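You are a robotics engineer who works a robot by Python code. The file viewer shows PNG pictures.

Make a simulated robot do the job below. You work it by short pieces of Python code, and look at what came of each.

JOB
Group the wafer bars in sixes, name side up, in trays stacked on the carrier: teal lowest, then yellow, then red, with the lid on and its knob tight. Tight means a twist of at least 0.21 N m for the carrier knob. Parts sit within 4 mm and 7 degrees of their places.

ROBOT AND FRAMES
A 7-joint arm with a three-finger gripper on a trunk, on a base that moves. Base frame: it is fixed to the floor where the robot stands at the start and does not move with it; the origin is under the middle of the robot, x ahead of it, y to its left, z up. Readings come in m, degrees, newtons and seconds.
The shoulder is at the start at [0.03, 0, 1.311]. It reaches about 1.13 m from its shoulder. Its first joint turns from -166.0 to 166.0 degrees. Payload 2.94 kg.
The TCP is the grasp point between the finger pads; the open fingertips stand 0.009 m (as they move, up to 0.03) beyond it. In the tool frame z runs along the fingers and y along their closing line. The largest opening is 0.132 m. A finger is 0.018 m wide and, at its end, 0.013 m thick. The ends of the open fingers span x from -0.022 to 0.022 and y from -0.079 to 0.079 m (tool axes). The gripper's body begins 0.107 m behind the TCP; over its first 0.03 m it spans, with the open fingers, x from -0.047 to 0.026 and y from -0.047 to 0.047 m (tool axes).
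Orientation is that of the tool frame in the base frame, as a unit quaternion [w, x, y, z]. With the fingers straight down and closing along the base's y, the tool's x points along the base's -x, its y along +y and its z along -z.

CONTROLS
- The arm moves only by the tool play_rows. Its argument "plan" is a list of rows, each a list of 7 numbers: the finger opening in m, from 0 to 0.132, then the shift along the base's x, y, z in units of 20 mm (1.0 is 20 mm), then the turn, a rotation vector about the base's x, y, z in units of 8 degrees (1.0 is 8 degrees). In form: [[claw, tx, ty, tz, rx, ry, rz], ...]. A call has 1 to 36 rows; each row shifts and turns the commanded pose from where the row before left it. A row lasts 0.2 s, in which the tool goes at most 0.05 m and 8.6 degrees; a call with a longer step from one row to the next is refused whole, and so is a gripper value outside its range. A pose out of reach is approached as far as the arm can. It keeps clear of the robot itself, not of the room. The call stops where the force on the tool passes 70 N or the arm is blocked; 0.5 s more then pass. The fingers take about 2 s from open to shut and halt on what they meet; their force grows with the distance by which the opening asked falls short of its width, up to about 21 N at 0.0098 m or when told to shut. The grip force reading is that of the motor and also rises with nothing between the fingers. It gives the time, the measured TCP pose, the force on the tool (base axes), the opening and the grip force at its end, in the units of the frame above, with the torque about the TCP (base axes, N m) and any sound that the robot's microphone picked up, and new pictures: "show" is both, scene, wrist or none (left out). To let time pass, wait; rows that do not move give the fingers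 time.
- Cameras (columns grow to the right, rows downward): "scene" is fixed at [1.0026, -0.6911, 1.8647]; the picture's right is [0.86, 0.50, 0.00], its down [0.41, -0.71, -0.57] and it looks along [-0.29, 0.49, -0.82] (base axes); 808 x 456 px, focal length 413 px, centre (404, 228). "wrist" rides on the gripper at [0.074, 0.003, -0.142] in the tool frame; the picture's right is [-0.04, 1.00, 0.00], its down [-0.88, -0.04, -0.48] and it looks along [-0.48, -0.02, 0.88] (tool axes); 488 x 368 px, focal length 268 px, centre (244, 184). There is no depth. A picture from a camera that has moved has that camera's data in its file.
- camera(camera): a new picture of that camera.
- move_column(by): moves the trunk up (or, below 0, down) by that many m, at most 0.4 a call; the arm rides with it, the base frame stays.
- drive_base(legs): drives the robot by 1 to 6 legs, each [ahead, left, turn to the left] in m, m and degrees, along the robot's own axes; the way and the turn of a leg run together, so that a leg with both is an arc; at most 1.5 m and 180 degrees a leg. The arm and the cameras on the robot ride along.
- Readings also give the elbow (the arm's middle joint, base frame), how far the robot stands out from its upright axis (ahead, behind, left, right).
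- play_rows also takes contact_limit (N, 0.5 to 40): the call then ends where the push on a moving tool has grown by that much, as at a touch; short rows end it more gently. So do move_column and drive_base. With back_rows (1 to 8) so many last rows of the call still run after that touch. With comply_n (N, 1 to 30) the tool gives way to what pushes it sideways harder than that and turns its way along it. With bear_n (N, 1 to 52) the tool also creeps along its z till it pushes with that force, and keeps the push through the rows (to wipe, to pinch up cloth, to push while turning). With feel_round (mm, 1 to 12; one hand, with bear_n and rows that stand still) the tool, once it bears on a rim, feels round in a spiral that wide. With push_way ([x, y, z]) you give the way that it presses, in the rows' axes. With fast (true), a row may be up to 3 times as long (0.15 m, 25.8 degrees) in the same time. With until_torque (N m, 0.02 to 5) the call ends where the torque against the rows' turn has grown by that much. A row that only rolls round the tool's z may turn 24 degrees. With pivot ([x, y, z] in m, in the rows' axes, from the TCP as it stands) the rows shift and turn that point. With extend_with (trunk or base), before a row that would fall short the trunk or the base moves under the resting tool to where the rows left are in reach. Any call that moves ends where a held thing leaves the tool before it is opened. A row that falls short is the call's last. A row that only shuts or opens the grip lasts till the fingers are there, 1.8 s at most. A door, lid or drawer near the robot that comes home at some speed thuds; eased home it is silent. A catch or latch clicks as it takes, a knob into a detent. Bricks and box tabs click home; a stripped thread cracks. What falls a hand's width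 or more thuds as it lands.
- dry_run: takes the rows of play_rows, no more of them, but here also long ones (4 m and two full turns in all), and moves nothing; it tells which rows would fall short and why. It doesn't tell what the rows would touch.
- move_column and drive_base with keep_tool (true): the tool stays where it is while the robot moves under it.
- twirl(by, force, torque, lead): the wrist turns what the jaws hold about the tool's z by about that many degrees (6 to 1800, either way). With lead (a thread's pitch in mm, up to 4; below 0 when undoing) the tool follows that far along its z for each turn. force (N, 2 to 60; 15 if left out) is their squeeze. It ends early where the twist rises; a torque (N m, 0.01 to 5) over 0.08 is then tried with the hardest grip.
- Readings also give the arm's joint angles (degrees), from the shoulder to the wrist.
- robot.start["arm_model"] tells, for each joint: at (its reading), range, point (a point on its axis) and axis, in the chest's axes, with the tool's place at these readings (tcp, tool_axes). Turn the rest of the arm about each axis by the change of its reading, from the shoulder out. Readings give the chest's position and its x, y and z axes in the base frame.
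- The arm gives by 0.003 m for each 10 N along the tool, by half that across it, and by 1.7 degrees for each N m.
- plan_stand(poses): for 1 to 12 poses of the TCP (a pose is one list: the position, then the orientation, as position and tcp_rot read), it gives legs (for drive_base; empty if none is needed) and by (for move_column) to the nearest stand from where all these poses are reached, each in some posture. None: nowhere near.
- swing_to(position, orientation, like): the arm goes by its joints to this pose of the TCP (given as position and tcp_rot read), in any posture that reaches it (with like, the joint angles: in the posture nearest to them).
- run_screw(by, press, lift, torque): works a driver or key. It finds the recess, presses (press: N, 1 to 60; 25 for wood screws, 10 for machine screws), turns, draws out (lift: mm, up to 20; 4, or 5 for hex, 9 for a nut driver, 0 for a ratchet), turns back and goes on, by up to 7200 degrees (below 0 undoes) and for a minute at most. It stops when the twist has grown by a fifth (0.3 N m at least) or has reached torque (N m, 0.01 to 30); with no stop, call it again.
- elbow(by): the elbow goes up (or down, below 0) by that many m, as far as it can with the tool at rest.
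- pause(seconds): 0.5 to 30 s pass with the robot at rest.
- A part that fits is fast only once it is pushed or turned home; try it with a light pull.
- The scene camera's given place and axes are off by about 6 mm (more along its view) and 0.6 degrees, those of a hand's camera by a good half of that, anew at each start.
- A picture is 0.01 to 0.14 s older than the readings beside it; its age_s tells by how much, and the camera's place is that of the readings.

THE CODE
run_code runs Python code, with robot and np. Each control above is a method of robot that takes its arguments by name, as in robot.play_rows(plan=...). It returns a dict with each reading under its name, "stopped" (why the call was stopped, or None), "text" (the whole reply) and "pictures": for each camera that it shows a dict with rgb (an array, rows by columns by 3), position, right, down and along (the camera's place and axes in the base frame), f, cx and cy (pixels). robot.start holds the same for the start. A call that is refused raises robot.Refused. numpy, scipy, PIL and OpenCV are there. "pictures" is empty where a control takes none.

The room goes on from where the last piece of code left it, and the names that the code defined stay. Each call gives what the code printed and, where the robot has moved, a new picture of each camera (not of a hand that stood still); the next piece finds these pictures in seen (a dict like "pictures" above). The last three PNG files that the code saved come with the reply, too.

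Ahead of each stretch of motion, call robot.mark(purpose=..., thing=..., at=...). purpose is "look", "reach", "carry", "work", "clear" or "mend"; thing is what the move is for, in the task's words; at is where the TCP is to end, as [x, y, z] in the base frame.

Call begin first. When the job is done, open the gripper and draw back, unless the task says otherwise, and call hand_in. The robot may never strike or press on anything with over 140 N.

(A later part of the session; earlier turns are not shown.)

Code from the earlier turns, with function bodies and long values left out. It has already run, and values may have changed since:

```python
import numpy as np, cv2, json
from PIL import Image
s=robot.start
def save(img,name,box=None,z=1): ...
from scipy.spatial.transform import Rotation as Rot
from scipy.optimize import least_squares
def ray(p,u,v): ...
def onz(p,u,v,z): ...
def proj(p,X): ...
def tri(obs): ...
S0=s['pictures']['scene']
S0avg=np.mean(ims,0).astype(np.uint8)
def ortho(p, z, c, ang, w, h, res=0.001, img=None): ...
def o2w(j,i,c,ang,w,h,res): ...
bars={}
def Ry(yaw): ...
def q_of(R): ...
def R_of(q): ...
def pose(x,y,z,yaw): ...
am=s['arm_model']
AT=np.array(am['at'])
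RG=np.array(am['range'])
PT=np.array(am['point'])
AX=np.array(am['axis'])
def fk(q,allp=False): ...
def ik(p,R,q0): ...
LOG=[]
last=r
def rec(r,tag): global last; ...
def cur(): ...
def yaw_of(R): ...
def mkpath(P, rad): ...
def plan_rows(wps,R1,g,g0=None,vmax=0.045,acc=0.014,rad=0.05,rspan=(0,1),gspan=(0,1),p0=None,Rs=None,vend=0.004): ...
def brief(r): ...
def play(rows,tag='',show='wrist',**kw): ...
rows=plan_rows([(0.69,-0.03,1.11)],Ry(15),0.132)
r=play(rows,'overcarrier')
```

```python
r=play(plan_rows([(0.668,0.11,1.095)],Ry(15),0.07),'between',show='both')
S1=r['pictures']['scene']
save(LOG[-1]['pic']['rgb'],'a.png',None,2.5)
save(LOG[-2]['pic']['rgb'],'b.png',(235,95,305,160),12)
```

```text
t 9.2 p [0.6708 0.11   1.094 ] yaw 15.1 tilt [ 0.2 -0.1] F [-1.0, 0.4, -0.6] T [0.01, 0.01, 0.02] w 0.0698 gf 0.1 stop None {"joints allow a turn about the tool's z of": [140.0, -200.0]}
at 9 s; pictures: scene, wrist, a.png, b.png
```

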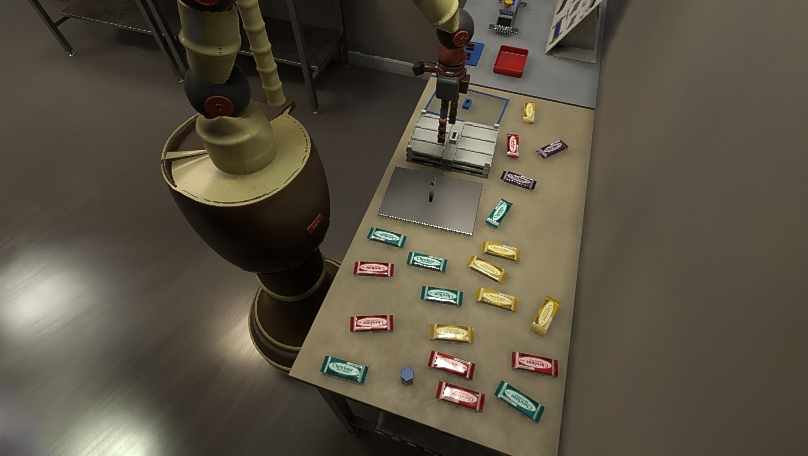

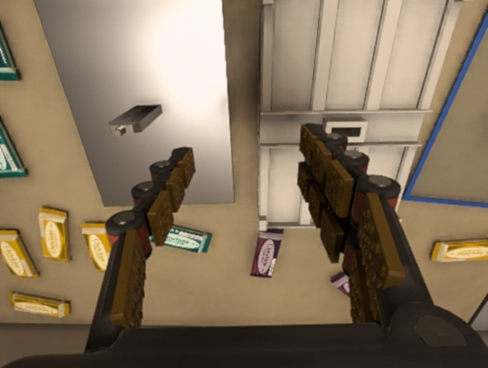

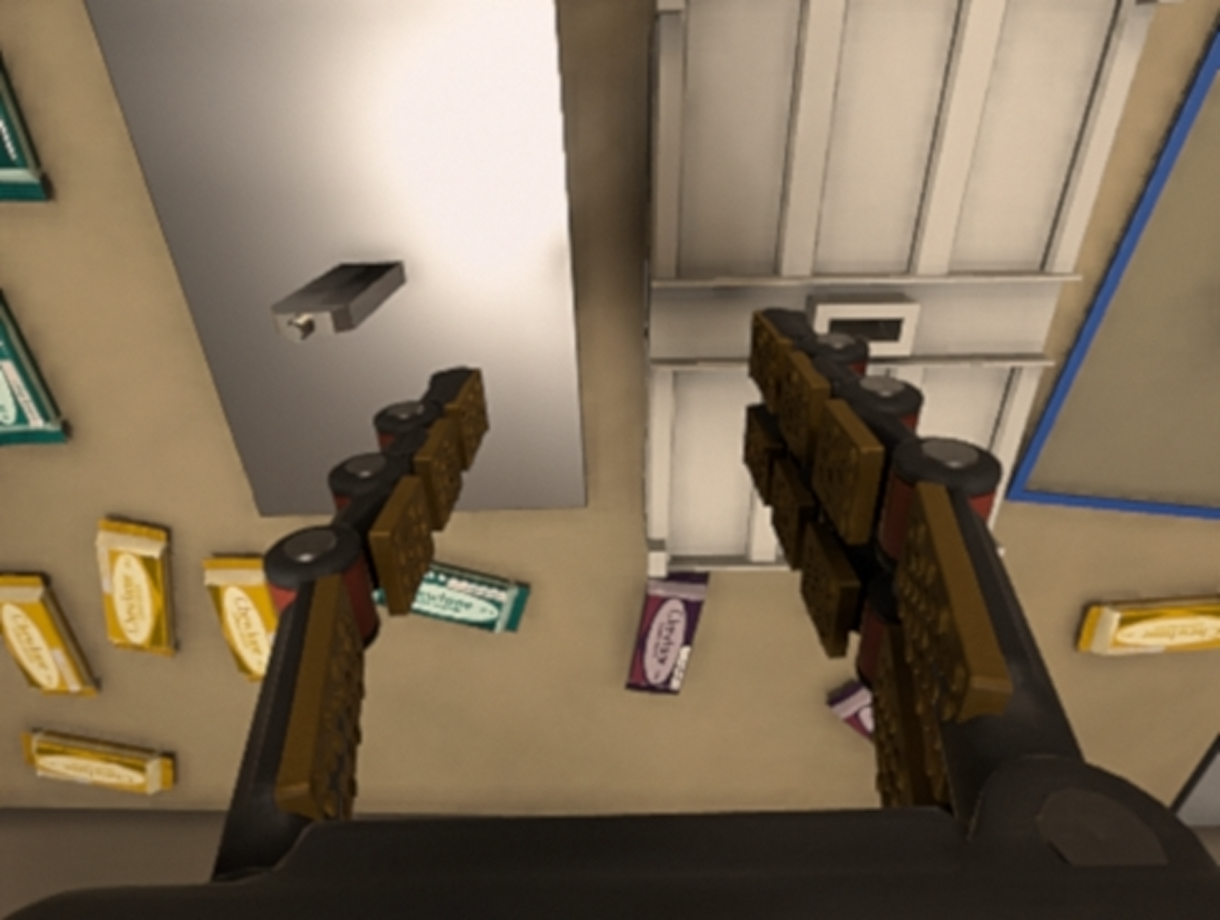

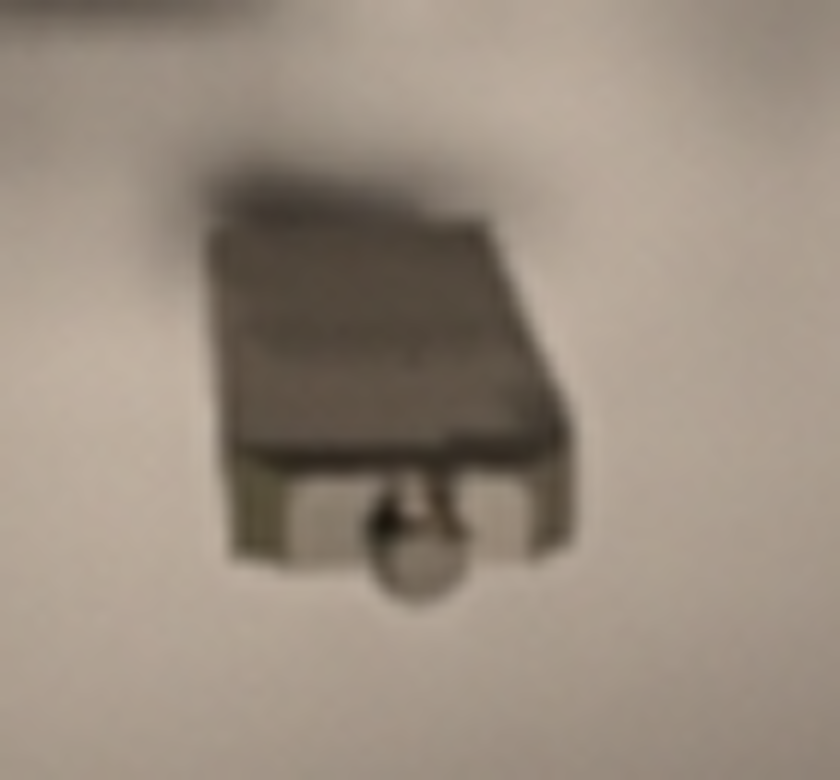

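```python
A=LOG[2]['pic'];B=LOG[3]['pic']
print([l['tag'] for l in LOG])
for l in LOG:
    R=R_of(l['q']);p=l['pic']
    print(R.inv().apply(p['position']-l['pos']).round(4),R.inv().apply(p['right']).round(4),R.inv().apply(p['along']).round(4),p['age_s'])
def T(a,b,n): 
    X,e=tri([(A,a[0]/2.5,a[1]/2.5),(B,b[0]/2.5,b[1]/2.5)]);print(n,X.round(4),e);return X
T((505,521),(259,515),'carrier FR');T((817,512),(586,505),'carrier FL')
T((675,352),(295,331),'stud top')
T((631,285),(339,263),'post base R');T((690,283),(404,261),'post base L')
T((1114,323),(816,305),'collar NR');T((1209,323),(920,304),'collar NL');T((1192,372),(909,354),'collar FL')
T((906,577),(650,574),'tray FR')
T((820,686),(627,689),'purple')
T((441,561),(205,558),'y1')
def grid(img,name,box,z):
    a=cv2.resize(img[box[1]:box[3],box[0]:box[2]],None,fx=z,fy=z,interpolation=cv2.INTER_CUBIC)
    Image.fromarray(a).save(name)
save(B['rgb'],'a.png',(95,90,175,150),12)
save(B['rgb'],'b.png',(250,60,440,170),6)
```

```text
['start', 'afterdrive', 'overcarrier', 'between']
[ 0.0745  0.0046 -0.1424] [-0.0442  0.9991  0.0032] [-0.476  -0.0238  0.8791] 0.041
[ 0.075   0.0027 -0.1425] [-4.25e-02  9.99e-01  9.00e-04] [-0.4768 -0.0211  0.8788] 0.034
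[ 0.0733  0.004  -0.1431] [-0.0429  0.9991 -0.0033] [-0.4756 -0.0176  0.8795] 0.043
[ 0.0735  0.004  -0.1432] [-4.530e-02  9.989e-01 -3.000e-04] [-0.4742 -0.0212  0.8802] 0.033
carrier FR [ 0.8477 -0.0556  0.9166] [array([-0. , -0.5]), array([0. , 0.5])]
carrier FL [0.8005 0.1252 0.9173] [array([-0. , -0.7]), array([0. , 0.7])]
stud top [0.6949 0.0011 1.0057] [array([ 0. , -0.5]), array([0. , 0.5])]
post base R [ 0.6934 -0.0142  0.9183] [array([ 0. , -0.5]), array([0. , 0.5])]
post base L [0.6866 0.0148 0.9159] [array([ 0. , -0.5]), array([0. , 0.5])]
collar NR [0.653  0.1918 0.9689] [array([-0. ,  0.1]), array([ 0. , -0.1])]
collar NL [0.6439 0.233  0.9682] [array([ 0. , -0.1]), array([-0. ,  0.1])]
collar FL [0.6644 0.236  0.9717] [array([ 0.1, -0.8]), array([-0.1,  0.8])]
tray FR [0.7998 0.1595 0.9707] [array([-0.1, -0.8]), array([0. , 0.8])]
purple [0.9408 0.1819 0.913 ] [array([-0.1, -0.4]), array([0. , 0.4])]
y1 [ 0.8908 -0.091   0.9107] [array([-0. , -0.3]), array([0. , 0.3])]
at 9 s; pictures: a.png, b.png
```

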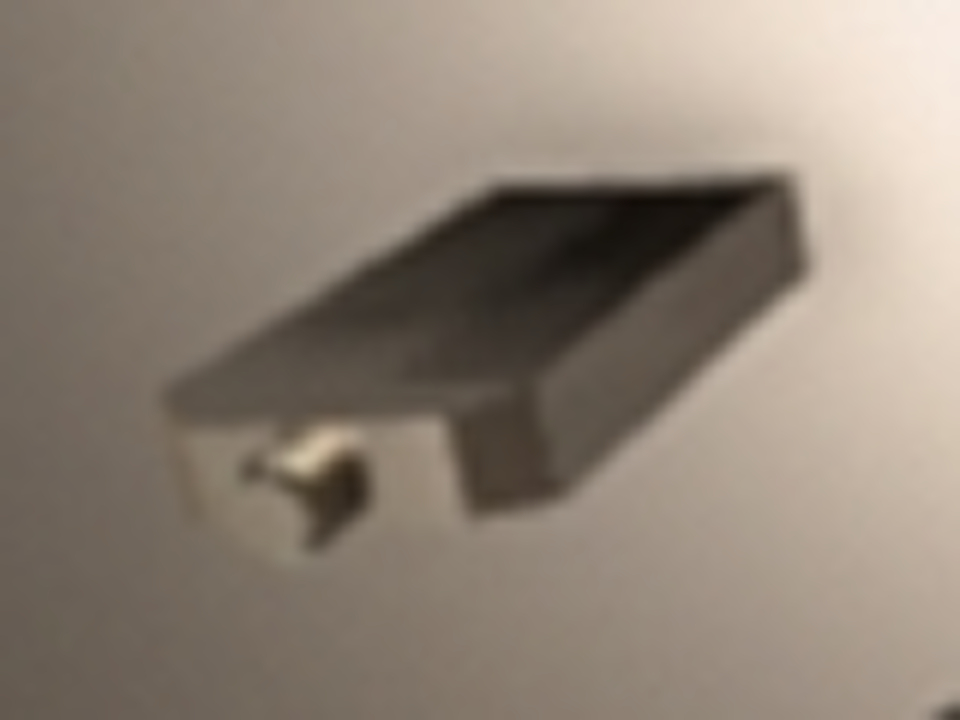

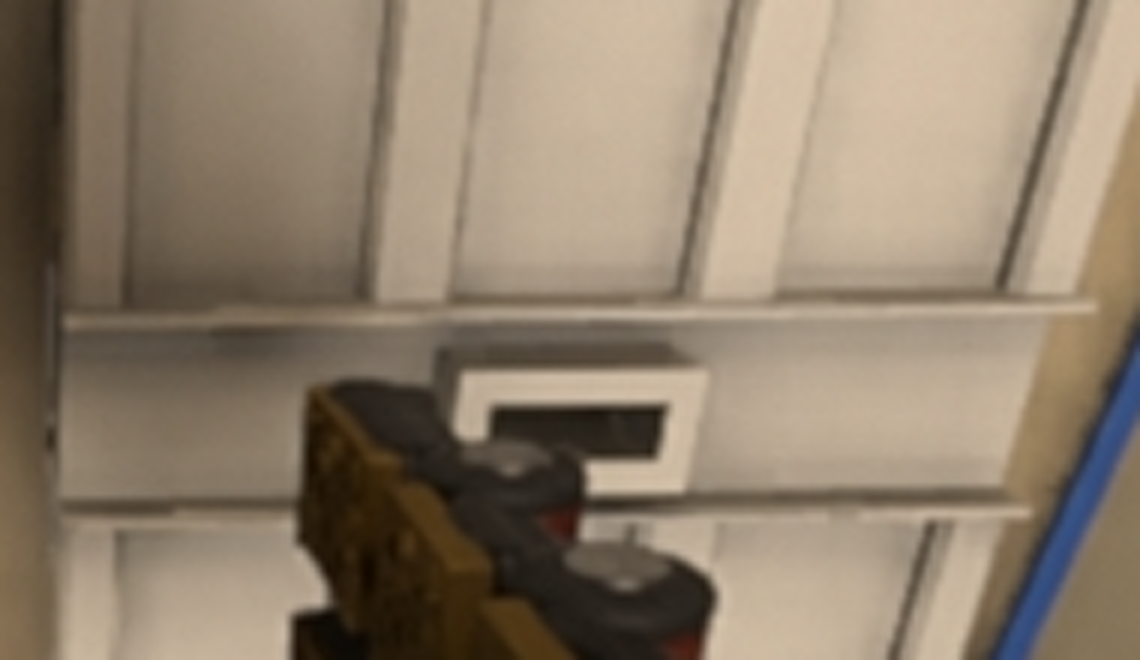

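```python
r=play(plan_rows([(0.651,0.215,1.04)],Ry(15),0.07),'overtray',show='both')
S2=r['pictures']['scene']
save(LOG[-1]['pic']['rgb'],'a.png',None,2.5)
save(A['rgb'],'b.png',(350,0,488,170),7)
save(S2['rgb'],'c.png',(390,30,520,190),7)
```

```text
t 10.7 p [0.6495 0.2164 1.0411] yaw 14.9 tilt [-0.1 -0. ] F [-0.3, 0.6, -0.7] T [0.0, -0.01, -0.04] w 0.0698 gf 0.1 stop None {"joints allow a turn about the tool's z of": [130.0, -210.0]}
at 11 s; pictures: scene, wrist, a.png, b.png, c.png
```

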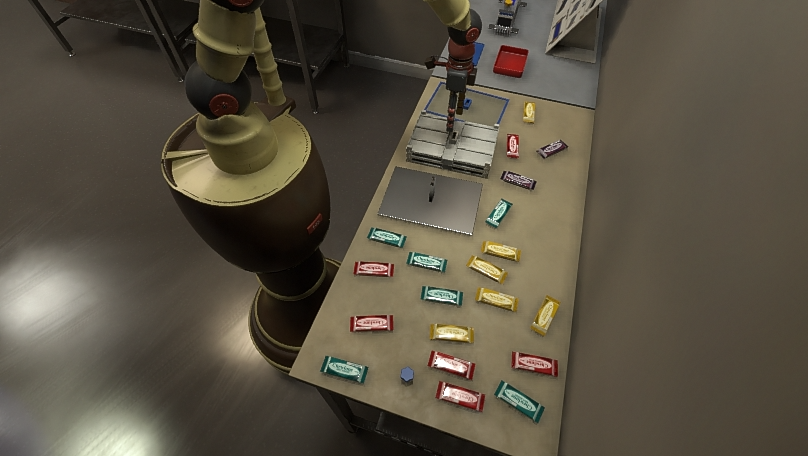

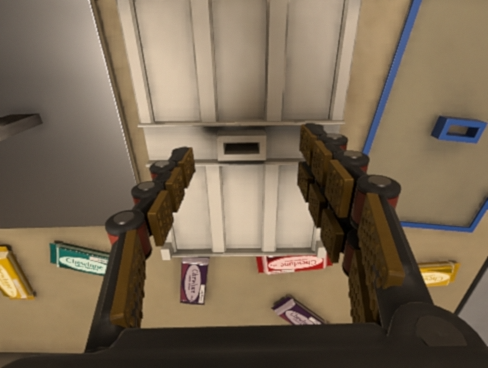

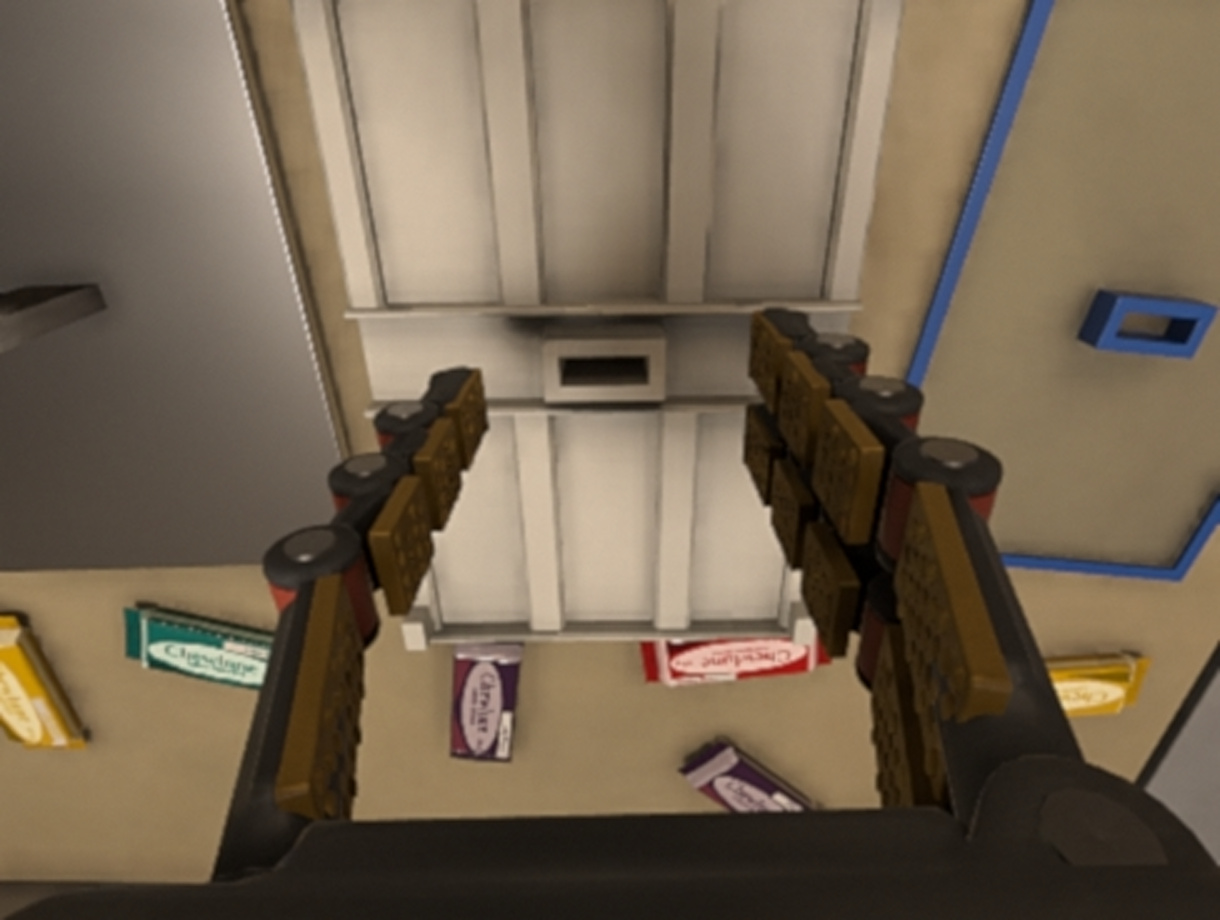

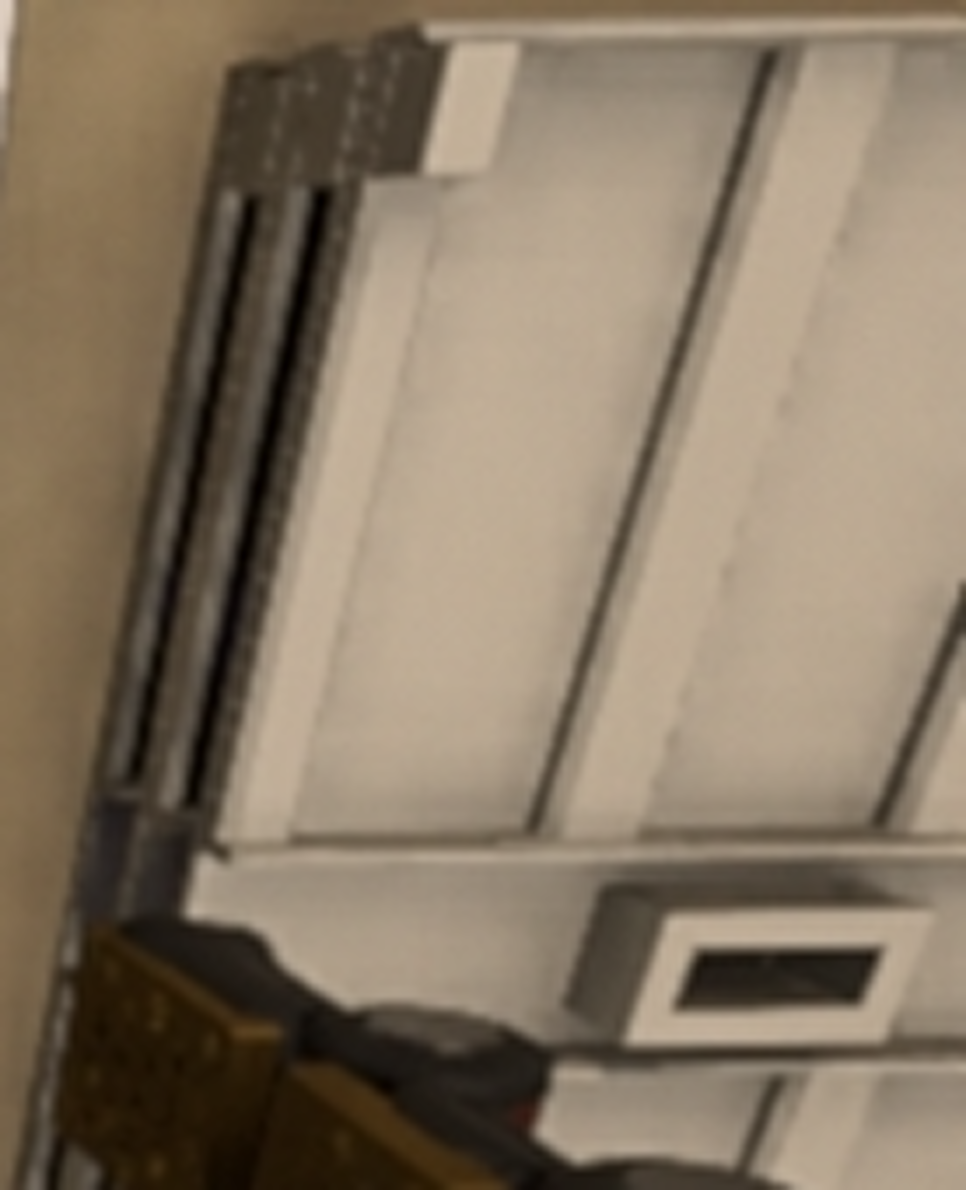

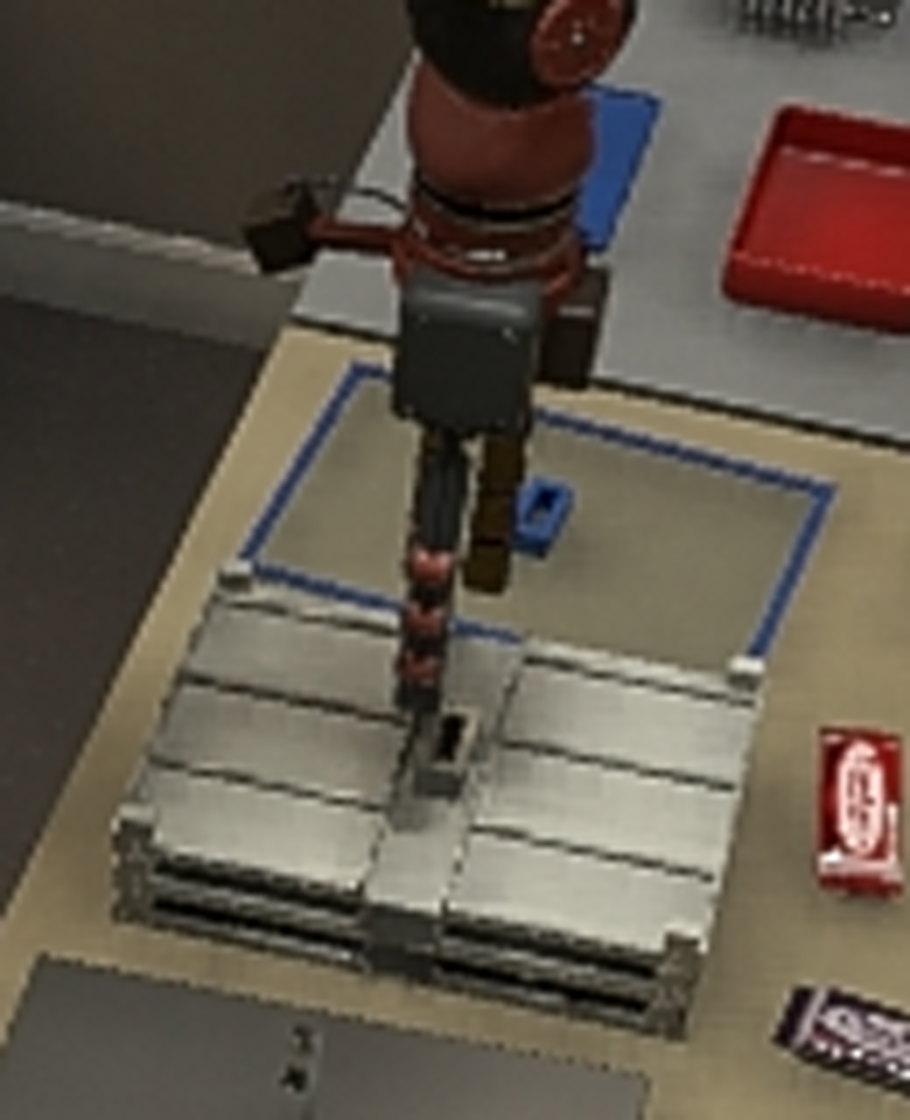

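```python
C=LOG[4]['pic']
def avgpic(cam='wrist',n=5):
    ps=[robot.camera(camera=cam)['pictures'][cam] for i in range(n)]
    p=dict(ps[-1]);p['rgb']=np.mean([q['rgb'].astype(float) for q in ps],0).round().astype(np.uint8)
    return p,ps
p,ps=avgpic()
print([q['position'] for q in ps],C['position'])
save(p['rgb'],'a.png',(130,105,360,205),5)
save(p['rgb'],'b.png',(140,190,350,320),5)
save(B['rgb'],'c.png',(220,170,340,290),8)
def px(box,z,u,v): return (box[0]+u/z,box[1]+v/z)
a7=lambda u,v:px((350,0),7,u,v); b6=lambda u,v:px((250,60),6,u,v); f25=lambda u,v:(u/2.5,v/2.5)
def T3(n,*obs):
    X,e=tri([(p,*uv) for p,uv in obs]);print(n,X.round(4),e);return X
T3('wallN R',(A,a7(228,856)),(B,b6(64,324)),(C,f25(346,315)))
T3('wallN L',(B,b6(1096,306)),(C,f25(861,307)))
T3('wallF R',(B,b6(62,521)),(C,f25(364,414)))
T3('collar NR',(A,a7(670,912)),(B,b6(458,370)),(C,f25(544,339)))
T3('collar NL',(A,a7(936,908)),(B,b6(710,367)),(C,f25(666,338)))
T3('collar FL',(A,a7(886,1040)),(B,b6(683,492)),(C,f25(663,399)))
T3('collar FR',(A,a7(622,1044)),(C,f25(547,401)))
T3('collar base NR',(A,a7(608,884)),(B,b6(436,348)),(C,f25(546,325)))
```

```text
[array([0.5765, 0.2002, 1.1837]), array([0.5765, 0.2002, 1.1837]), array([0.5765, 0.2002, 1.1837]), array([0.5765, 0.2002, 1.1837]), array([0.5765, 0.2002, 1.1837])] [0.5765 0.2002 1.1837]
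wallN R [0.6612 0.1261 0.9589] [array([-0., -1.]), array([ 0.1, -0.7]), array([0.2, 2.1])]
wallN L [0.6196 0.2964 0.9598] [array([-0. , -1.2]), array([0. , 1.4])]
wallF R [0.6957 0.1342 0.9599] [array([-0.1, -0.7]), array([0.2, 0.8])]
collar NR [0.6529 0.1935 0.9659] [array([-0.4, -1.6]), array([ 1. , -0.3]), array([-0.5,  2.4])]
collar NL [0.6431 0.2338 0.9669] [array([ 0.1, -1.5]), array([ 0.2, -0.4]), array([-0.1,  2.3])]
collar FL [0.6643 0.2382 0.9682] [array([-0.2, -1.3]), array([ 0.4, -0.4]), array([-0.1,  2.2])]
collar FR [0.6744 0.1988 0.966 ] [array([ 0. , -1.4]), array([0.1, 1.8])]
collar base NR [0.6527 0.1931 0.9513] [array([-0.2, -1.5]), array([ 0.6, -0.6]), array([-0.2,  2.5])]
at 11 s; pictures: a.png, b.png, c.png
```

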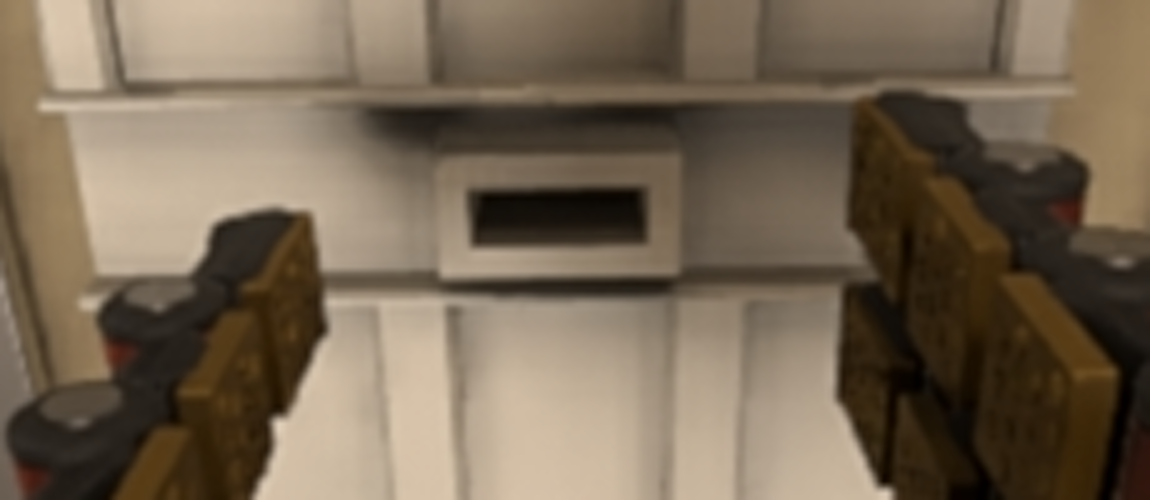

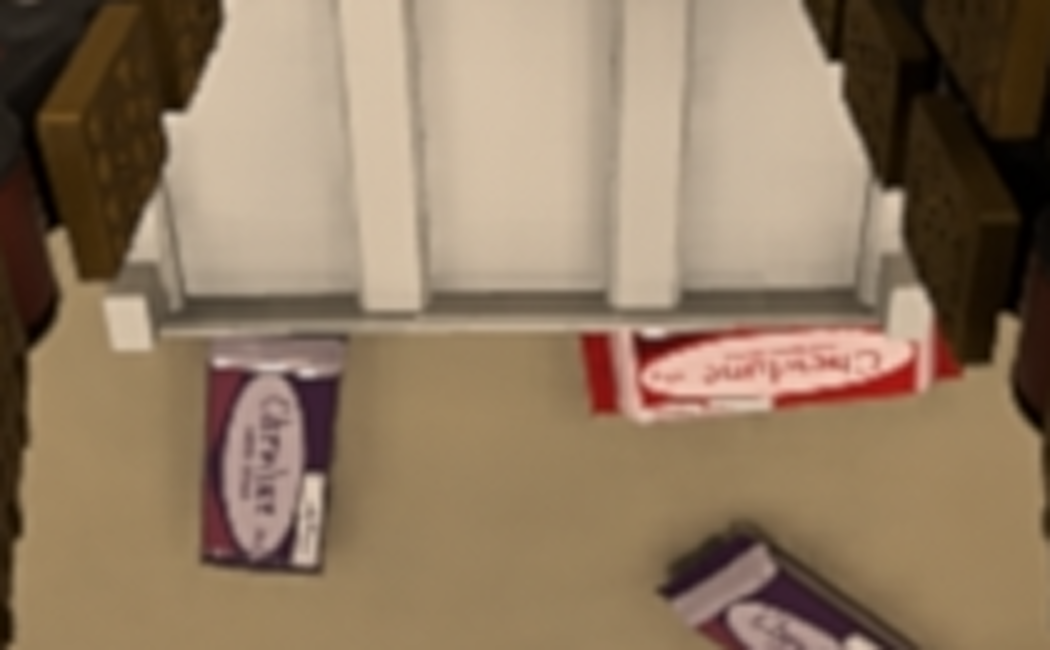

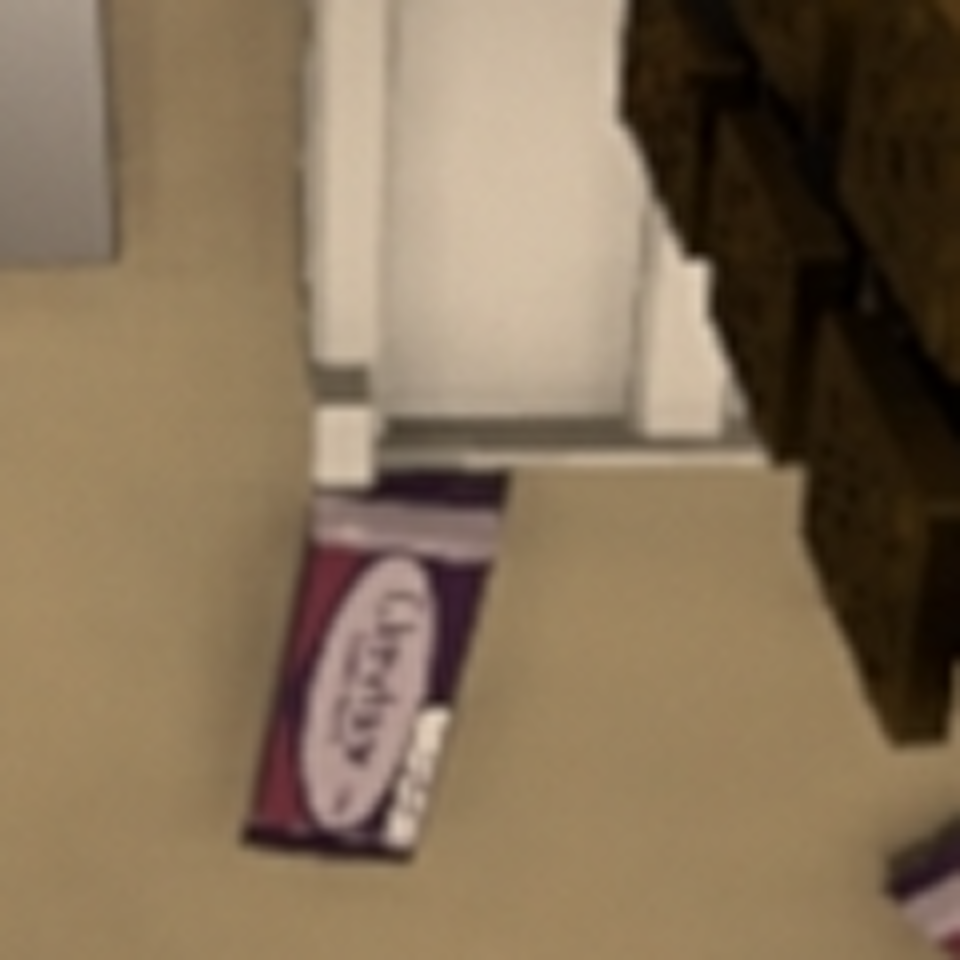

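```python
C=LOG[4]['pic']=p
def tile(ims,nc):
    h=max(i.shape[0] for i in ims);w=max(i.shape[1] for i in ims)
    nr=(len(ims)+nc-1)//nc;o=np.zeros((nr*h,nc*w,3),np.uint8)
    for k,i in enumerate(ims): o[k//nc*h:k//nc*h+i.shape[0],k%nc*w:k%nc*w+i.shape[1]]=i
    return o
S0['rgb']=S0avg
ims=[]
for pp,k in [(A,'t1'),(A,'r1'),(A,'t4'),(A,'y1'),(LOG[1]['pic'],'r1'),(LOG[1]['pic'],'t5'),(S0,'t5'),(S0,'r2'),(S0,'y3'),(S0,'t1')]:
    ims.append(ortho(pp,0.916,bars[k][0],bars[k][1],0.064,0.13,0.00025))
Image.fromarray(tile(ims,5)).save('a.png')
Image.fromarray(ortho(C,0.953,(0.6586,0.216),13.5,0.22,0.3,0.00025)).save('b.png')
Image.fromarray(ortho(B,0.953,(0.6586,0.216),13.5,0.22,0.3,0.00025)).save('c.png')
```

```text
at 11 s; pictures: a.png, b.png, c.png
```

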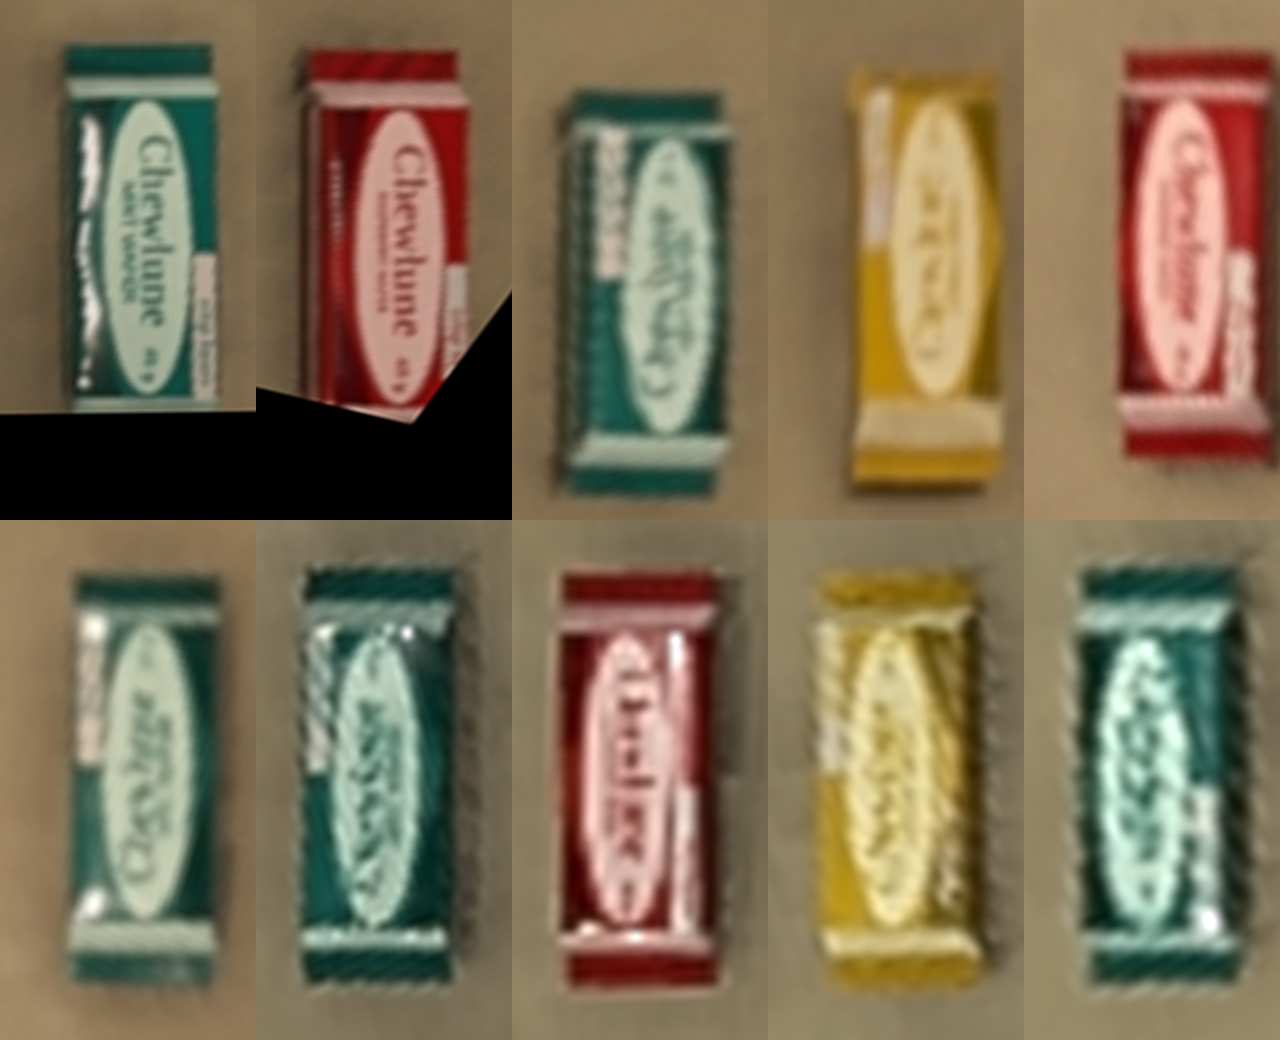

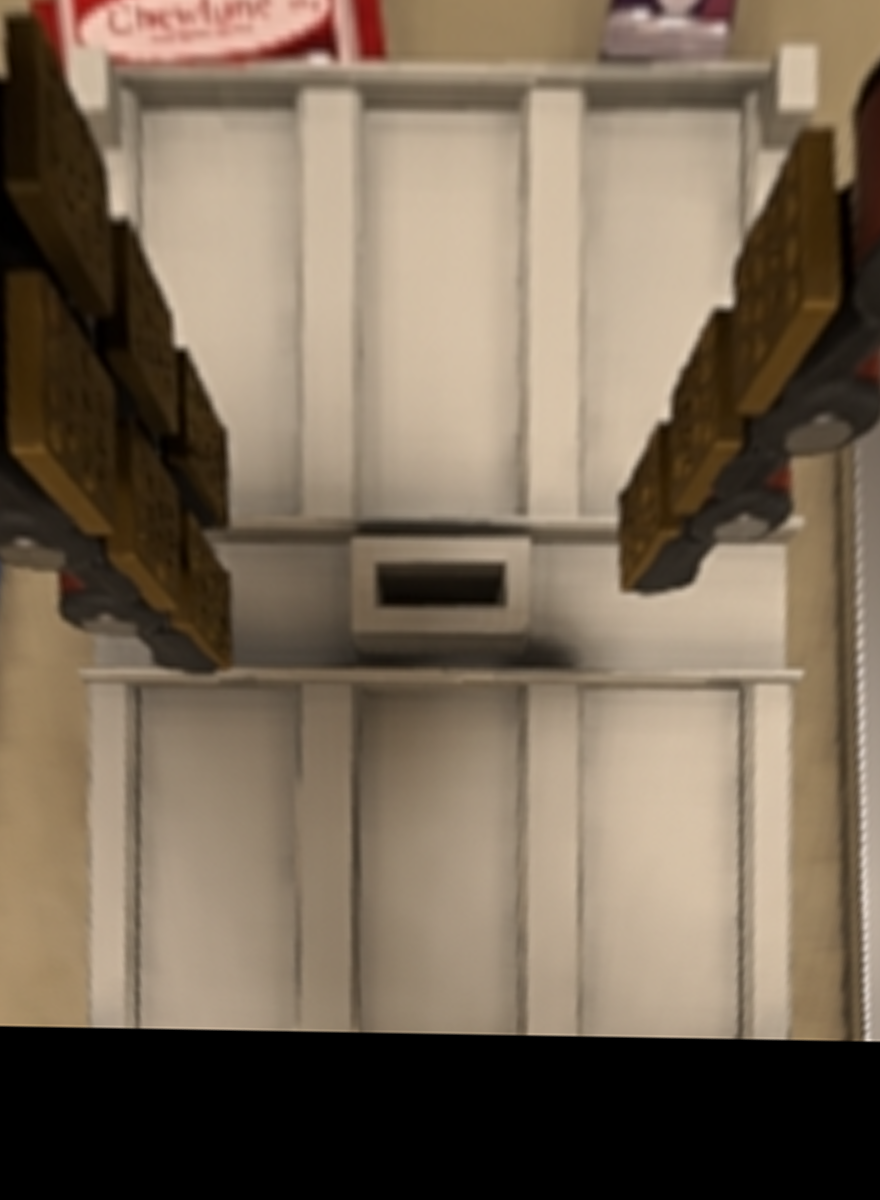

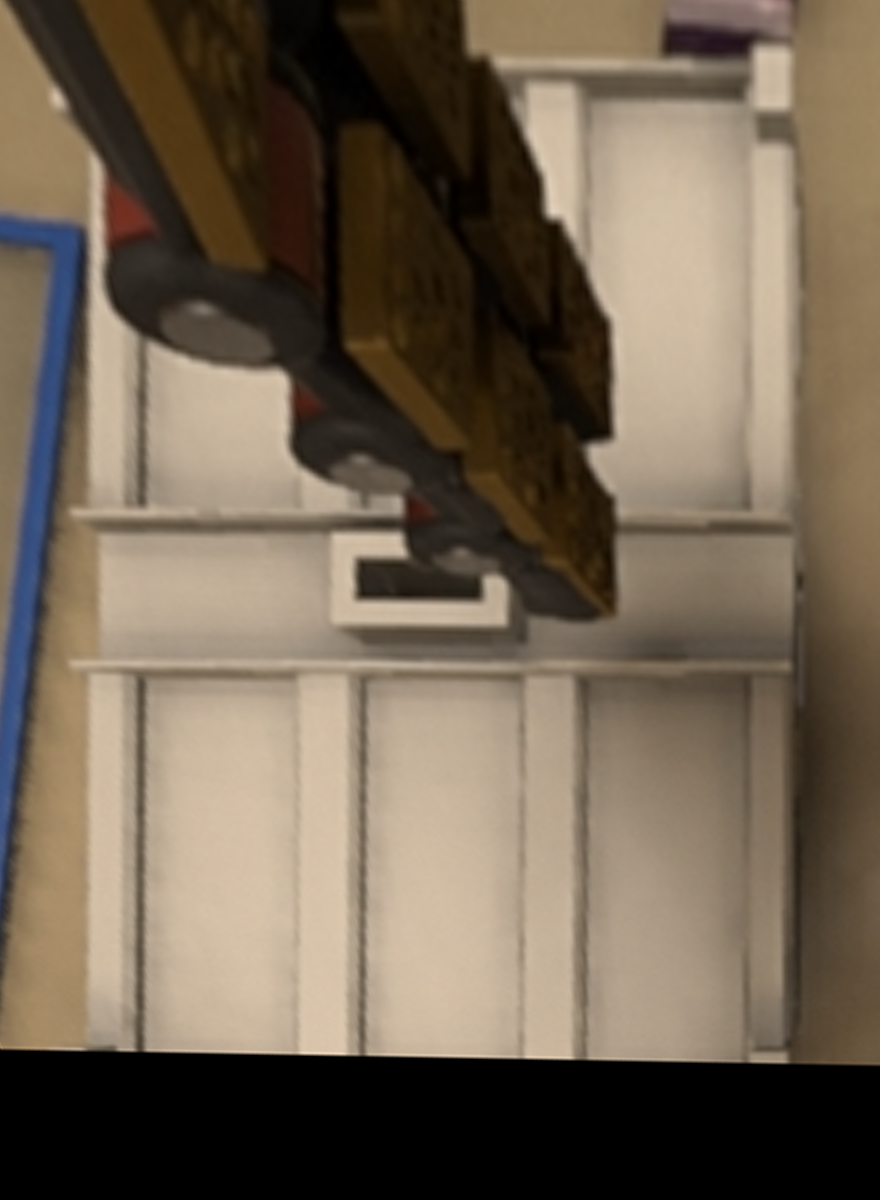

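```python
from scipy.ndimage import map_coordinates
from scipy.optimize import minimize
def gray(p):
    if '_g' not in p: p['_g']=p['rgb'].astype(float)@[0.299,0.587,0.114]
    return p['_g']
def samp(img,uv,order=1): return map_coordinates(img,[uv[...,1]-.5,uv[...,0]-.5],order=order,mode='nearest')
def ex_ey(a): a=np.radians(a); return np.array([np.cos(a),np.sin(a),0]),np.array([-np.sin(a),np.cos(a),0])
OA,OB=0.0365,0.011
TH=np.linspace(0,2*np.pi,72,endpoint=False)
def ovalpts(x,y,yaw,z,off=0,a=OA,b=OB):
    ex,ey=ex_ey(yaw);n=np.stack([b*np.cos(TH),a*np.sin(TH)],1);n/=np.linalg.norm(n,axis=1)[:,None]
    q=np.stack([a*np.cos(TH),b*np.sin(TH)],1)+off*n
    return np.array([x,y,z])+q[:,:1]*ex+q[:,1:]*ey
def fitoval(p,c,yaw,z,srch=0.02,free=False):
    im=p['rgb'].astype(float)@[0.1,0.4,0.5]
    dist=np.linalg.norm(np.r_[c[:2],z]-p['position']);d=max(0.0008,0.8*dist/p['f'])
    def con(v):
        a,b=(OA*(1+v[3]*.02),OB*(1+v[4]*.05)) if len(v)>3 else (OA,OB)
        x,y,w=c[0]+v[0]*1e-3,c[1]+v[1]*1e-3,yaw+v[2]
        return samp(im,proj(p,ovalpts(x,y,w,z,-d,a,b)))-samp(im,proj(p,ovalpts(x,y,w,z,d,a,b)))
    sc=lambda v:-np.mean(np.tanh(np.maximum(con(v),0)/150))
    st=max(1.0,d*1e3);g=np.arange(-srch*1e3,srch*1e3+.1,st)
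    Pi=ovalpts(c[0],c[1],yaw,z,-1.5*d);Po=ovalpts(c[0],c[1],yaw,z,1.5*d)
    G=np.stack(list(np.meshgrid(g,g))+[np.zeros((len(g),len(g)))],-1).reshape(-1,1,3)*1e-3
    s_=np.tanh((samp(im,proj(p,Pi+G))-samp(im,proj(p,Po+G)))/60).mean(1)
    b=G[np.argmax(s_),0]*1e3
    x0=np.array([b[0],b[1],0.]+([0,0] if free else []))
    r=minimize(sc,x0,method='Nelder-Mead',options=dict(initial_simplex=np.vstack([x0,x0+np.eye(len(x0))]),xatol=.02,fatol=1e-5))
    return np.array([c[0]+r.x[0]*1e-3,c[1]+r.x[1]*1e-3,z]),yaw+r.x[2],np.mean(con(r.x)>15),r.x[3:]
views={'S':S0,'W0':LOG[0]['pic'],'W1':LOG[1]['pic'],'A':A,'B':B,'C':C}
allb=dict(bars)
allb['p1']=(o2w(560,234,(0.78,0.08),18,1.3,0.75,0.001),3.0)
OBS=[];ims=[]
for vn,pp in views.items():
    for k,(c,a) in allb.items():
        uv=proj(pp,ovalpts(c[0],c[1],a,0.915))
        H,W=pp['rgb'].shape[:2]
        if uv.min()<-3 or uv[:,0].max()>W or uv[:,1].max()>H: continue
        X,w,q,_=fitoval(pp,c,a,0.915)
        if q>0.72:
            OBS.append((vn,k,proj(pp,X),w,q))
            im=ortho(pp,0.915,X,w,0.05,0.11,0.0005)
            cv2.ellipse(im,((49.5,109.5),(OB*4000,OA*4000),0),(0,0,255),1);cv2.putText(im,vn+k,(0,12),0,.45,(255,255,255));ims.append(im)
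        print(vn,k,X.round(4),round(w,1),round(q,2))
Image.fromarray(tile(ims,13)).save('a.png')
```

```text
S t1 [ 0.6456 -0.1698  0.915 ] 12.7 0.99
S t2 [ 0.7791 -0.1842  0.915 ] 15.7 0.97
S t3 [ 0.858 -0.251  0.915] 20.3 0.86
S t4 [0.8835 0.0643 0.915 ] 84.4 0.96
S t5 [ 0.7505 -0.5274  0.915 ] 15.5 0.97
S t6 [ 1.1192 -0.3899  0.915 ] -3.7 0.97
S y1 [ 0.9371 -0.054   0.915 ] 12.7 0.99
S y2 [ 0.9263 -0.1227  0.915 ] -1.6 0.99
S y3 [ 0.9832 -0.1919  0.915 ] 11.4 1.0
S y4 [ 0.9231 -0.3264  0.915 ] 24.1 0.86
S y5 [ 1.1018 -0.1687  0.915 ] 86.3 1.0
S y6 [0.7997 0.5296 0.915 ] -72.3 0.99
S r1 [ 0.6676 -0.2726  0.915 ] 26.1 0.96
S r2 [ 0.7444 -0.4015  0.915 ] 32.1 0.96
S r3 [ 0.9564 -0.3968  0.915 ] 14.1 0.96
S r4 [ 1.0035 -0.4454  0.915 ] 12.6 0.92
S r5 [ 1.1198 -0.2964  0.915 ] 18.5 0.99
S r6 [0.8126 0.3425 0.915 ] -69.1 1.0
S p1 [0.8847 0.2099 0.915 ] 5.3 0.9
W0 t1 [ 0.6554 -0.1792  0.915 ] 11.8 0.99
W0 t2 [ 0.7886 -0.1949  0.915 ] 15.1 0.97
W0 t3 [ 0.8656 -0.2609  0.915 ] 19.7 0.99
W0 t4 [0.8934 0.0509 0.915 ] 85.5 1.0
W0 t5 [ 0.7556 -0.5351  0.915 ] 14.4 0.96
W0 t6 [ 1.0993 -0.3817  0.915 ] -0.1 0.0
W0 y1 [ 0.9459 -0.0674  0.915 ] 12.2 1.0
W0 y2 [ 0.935  -0.1347  0.915 ] -2.9 1.0
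W0 y3 [ 0.9903 -0.2045  0.915 ] 11.5 0.96
W0 y4 [ 0.9293 -0.3359  0.915 ] 23.8 0.94
W0 y5 [ 1.072  -0.1433  0.915 ] 82.6 0.0
W0 r1 [ 0.6766 -0.2806  0.915 ] 25.3 0.96
W0 r2 [ 0.7501 -0.4096  0.915 ] 30.9 0.99
W0 r3 [ 0.9616 -0.4066  0.915 ] 10.8 0.97
W0 r4 [ 1.0088 -0.456   0.915 ] 12.8 0.96
W0 r5 [ 1.0945 -0.2871  0.915 ] 26.9 0.0
W0 p1 [0.9054 0.194  0.915 ] 3.4 0.36
W1 t2 [ 0.7882 -0.1932  0.915 ] 14.9 1.0
W1 t3 [ 0.8659 -0.2465  0.915 ] 16.5 0.25
W1 t5 [ 0.7553 -0.5334  0.915 ] 14.8 1.0
W1 t6 [ 1.1259 -0.3995  0.915 ] -4.6 1.0
W1 y2 [ 0.9239 -0.1206  0.915 ] 4.3 0.35
W1 y3 [ 0.968  -0.1825  0.915 ] 9.0 0.03
W1 y4 [ 0.9242 -0.3456  0.915 ] 24.6 0.32
W1 y5 [ 1.118  -0.1957  0.915 ] 81.3 0.35
W1 r1 [ 0.6766 -0.2792  0.915 ] 25.6 0.99
W1 r2 [ 0.7499 -0.4084  0.915 ] 30.8 0.97
W1 r3 [ 0.9634 -0.4041  0.915 ] 11.9 0.93
W1 r4 [ 1.0105 -0.4535  0.915 ] 13.0 0.94
W1 r5 [ 1.1277 -0.3061  0.915 ] 17.7 0.89
A t1 [ 0.6511 -0.1772  0.915 ] 12.1 1.0
A t2 [ 0.7837 -0.1926  0.915 ] 14.7 0.74
A t3 [ 0.8614 -0.2589  0.915 ] 19.7 0.76
A t4 [0.89   0.0531 0.915 ] 84.7 1.0
A y1 [ 0.9426 -0.0638  0.915 ] 12.4 1.0
A y2 [ 0.9312 -0.1323  0.915 ] -1.9 0.99
A y3 [ 0.9872 -0.2011  0.915 ] 11.2 0.99
A y4 [ 0.9268 -0.3333  0.915 ] 22.1 0.88
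A y5 [ 1.1048 -0.1796  0.915 ] 85.7 0.93
A r1 [ 0.6721 -0.279   0.915 ] 25.5 0.99
A r5 [ 1.1052 -0.3034  0.915 ] 18.7 0.07
A r6 [0.7916 0.3159 0.915 ] -68.9 0.11
A p1 [0.8937 0.197  0.915 ] 3.9 0.93
B t4 [0.8889 0.0514 0.915 ] 85.1 0.65
B y1 [ 0.941  -0.0661  0.915 ] 11.8 1.0
B y2 [ 0.9302 -0.1342  0.915 ] -2.5 1.0
B y3 [ 0.9861 -0.203   0.915 ] 10.5 0.99
B y5 [ 1.1036 -0.1826  0.915 ] 85.8 0.99
B r6 [0.8093 0.3292 0.915 ] -71.2 0.04
B p1 [0.8925 0.1951 0.915 ] 3.9 0.93
C t4 [0.8869 0.0464 0.915 ] 84.5 0.78
C y1 [ 0.941  -0.0662  0.915 ] 11.1 0.6
C y6 [0.8095 0.5091 0.915 ] -73.9 0.51
C r6 [0.8208 0.3248 0.915 ] -70.4 0.96
C p1 [0.891  0.1947 0.915 ] 4.0 0.89
at 11 s; pictures: a.png
```

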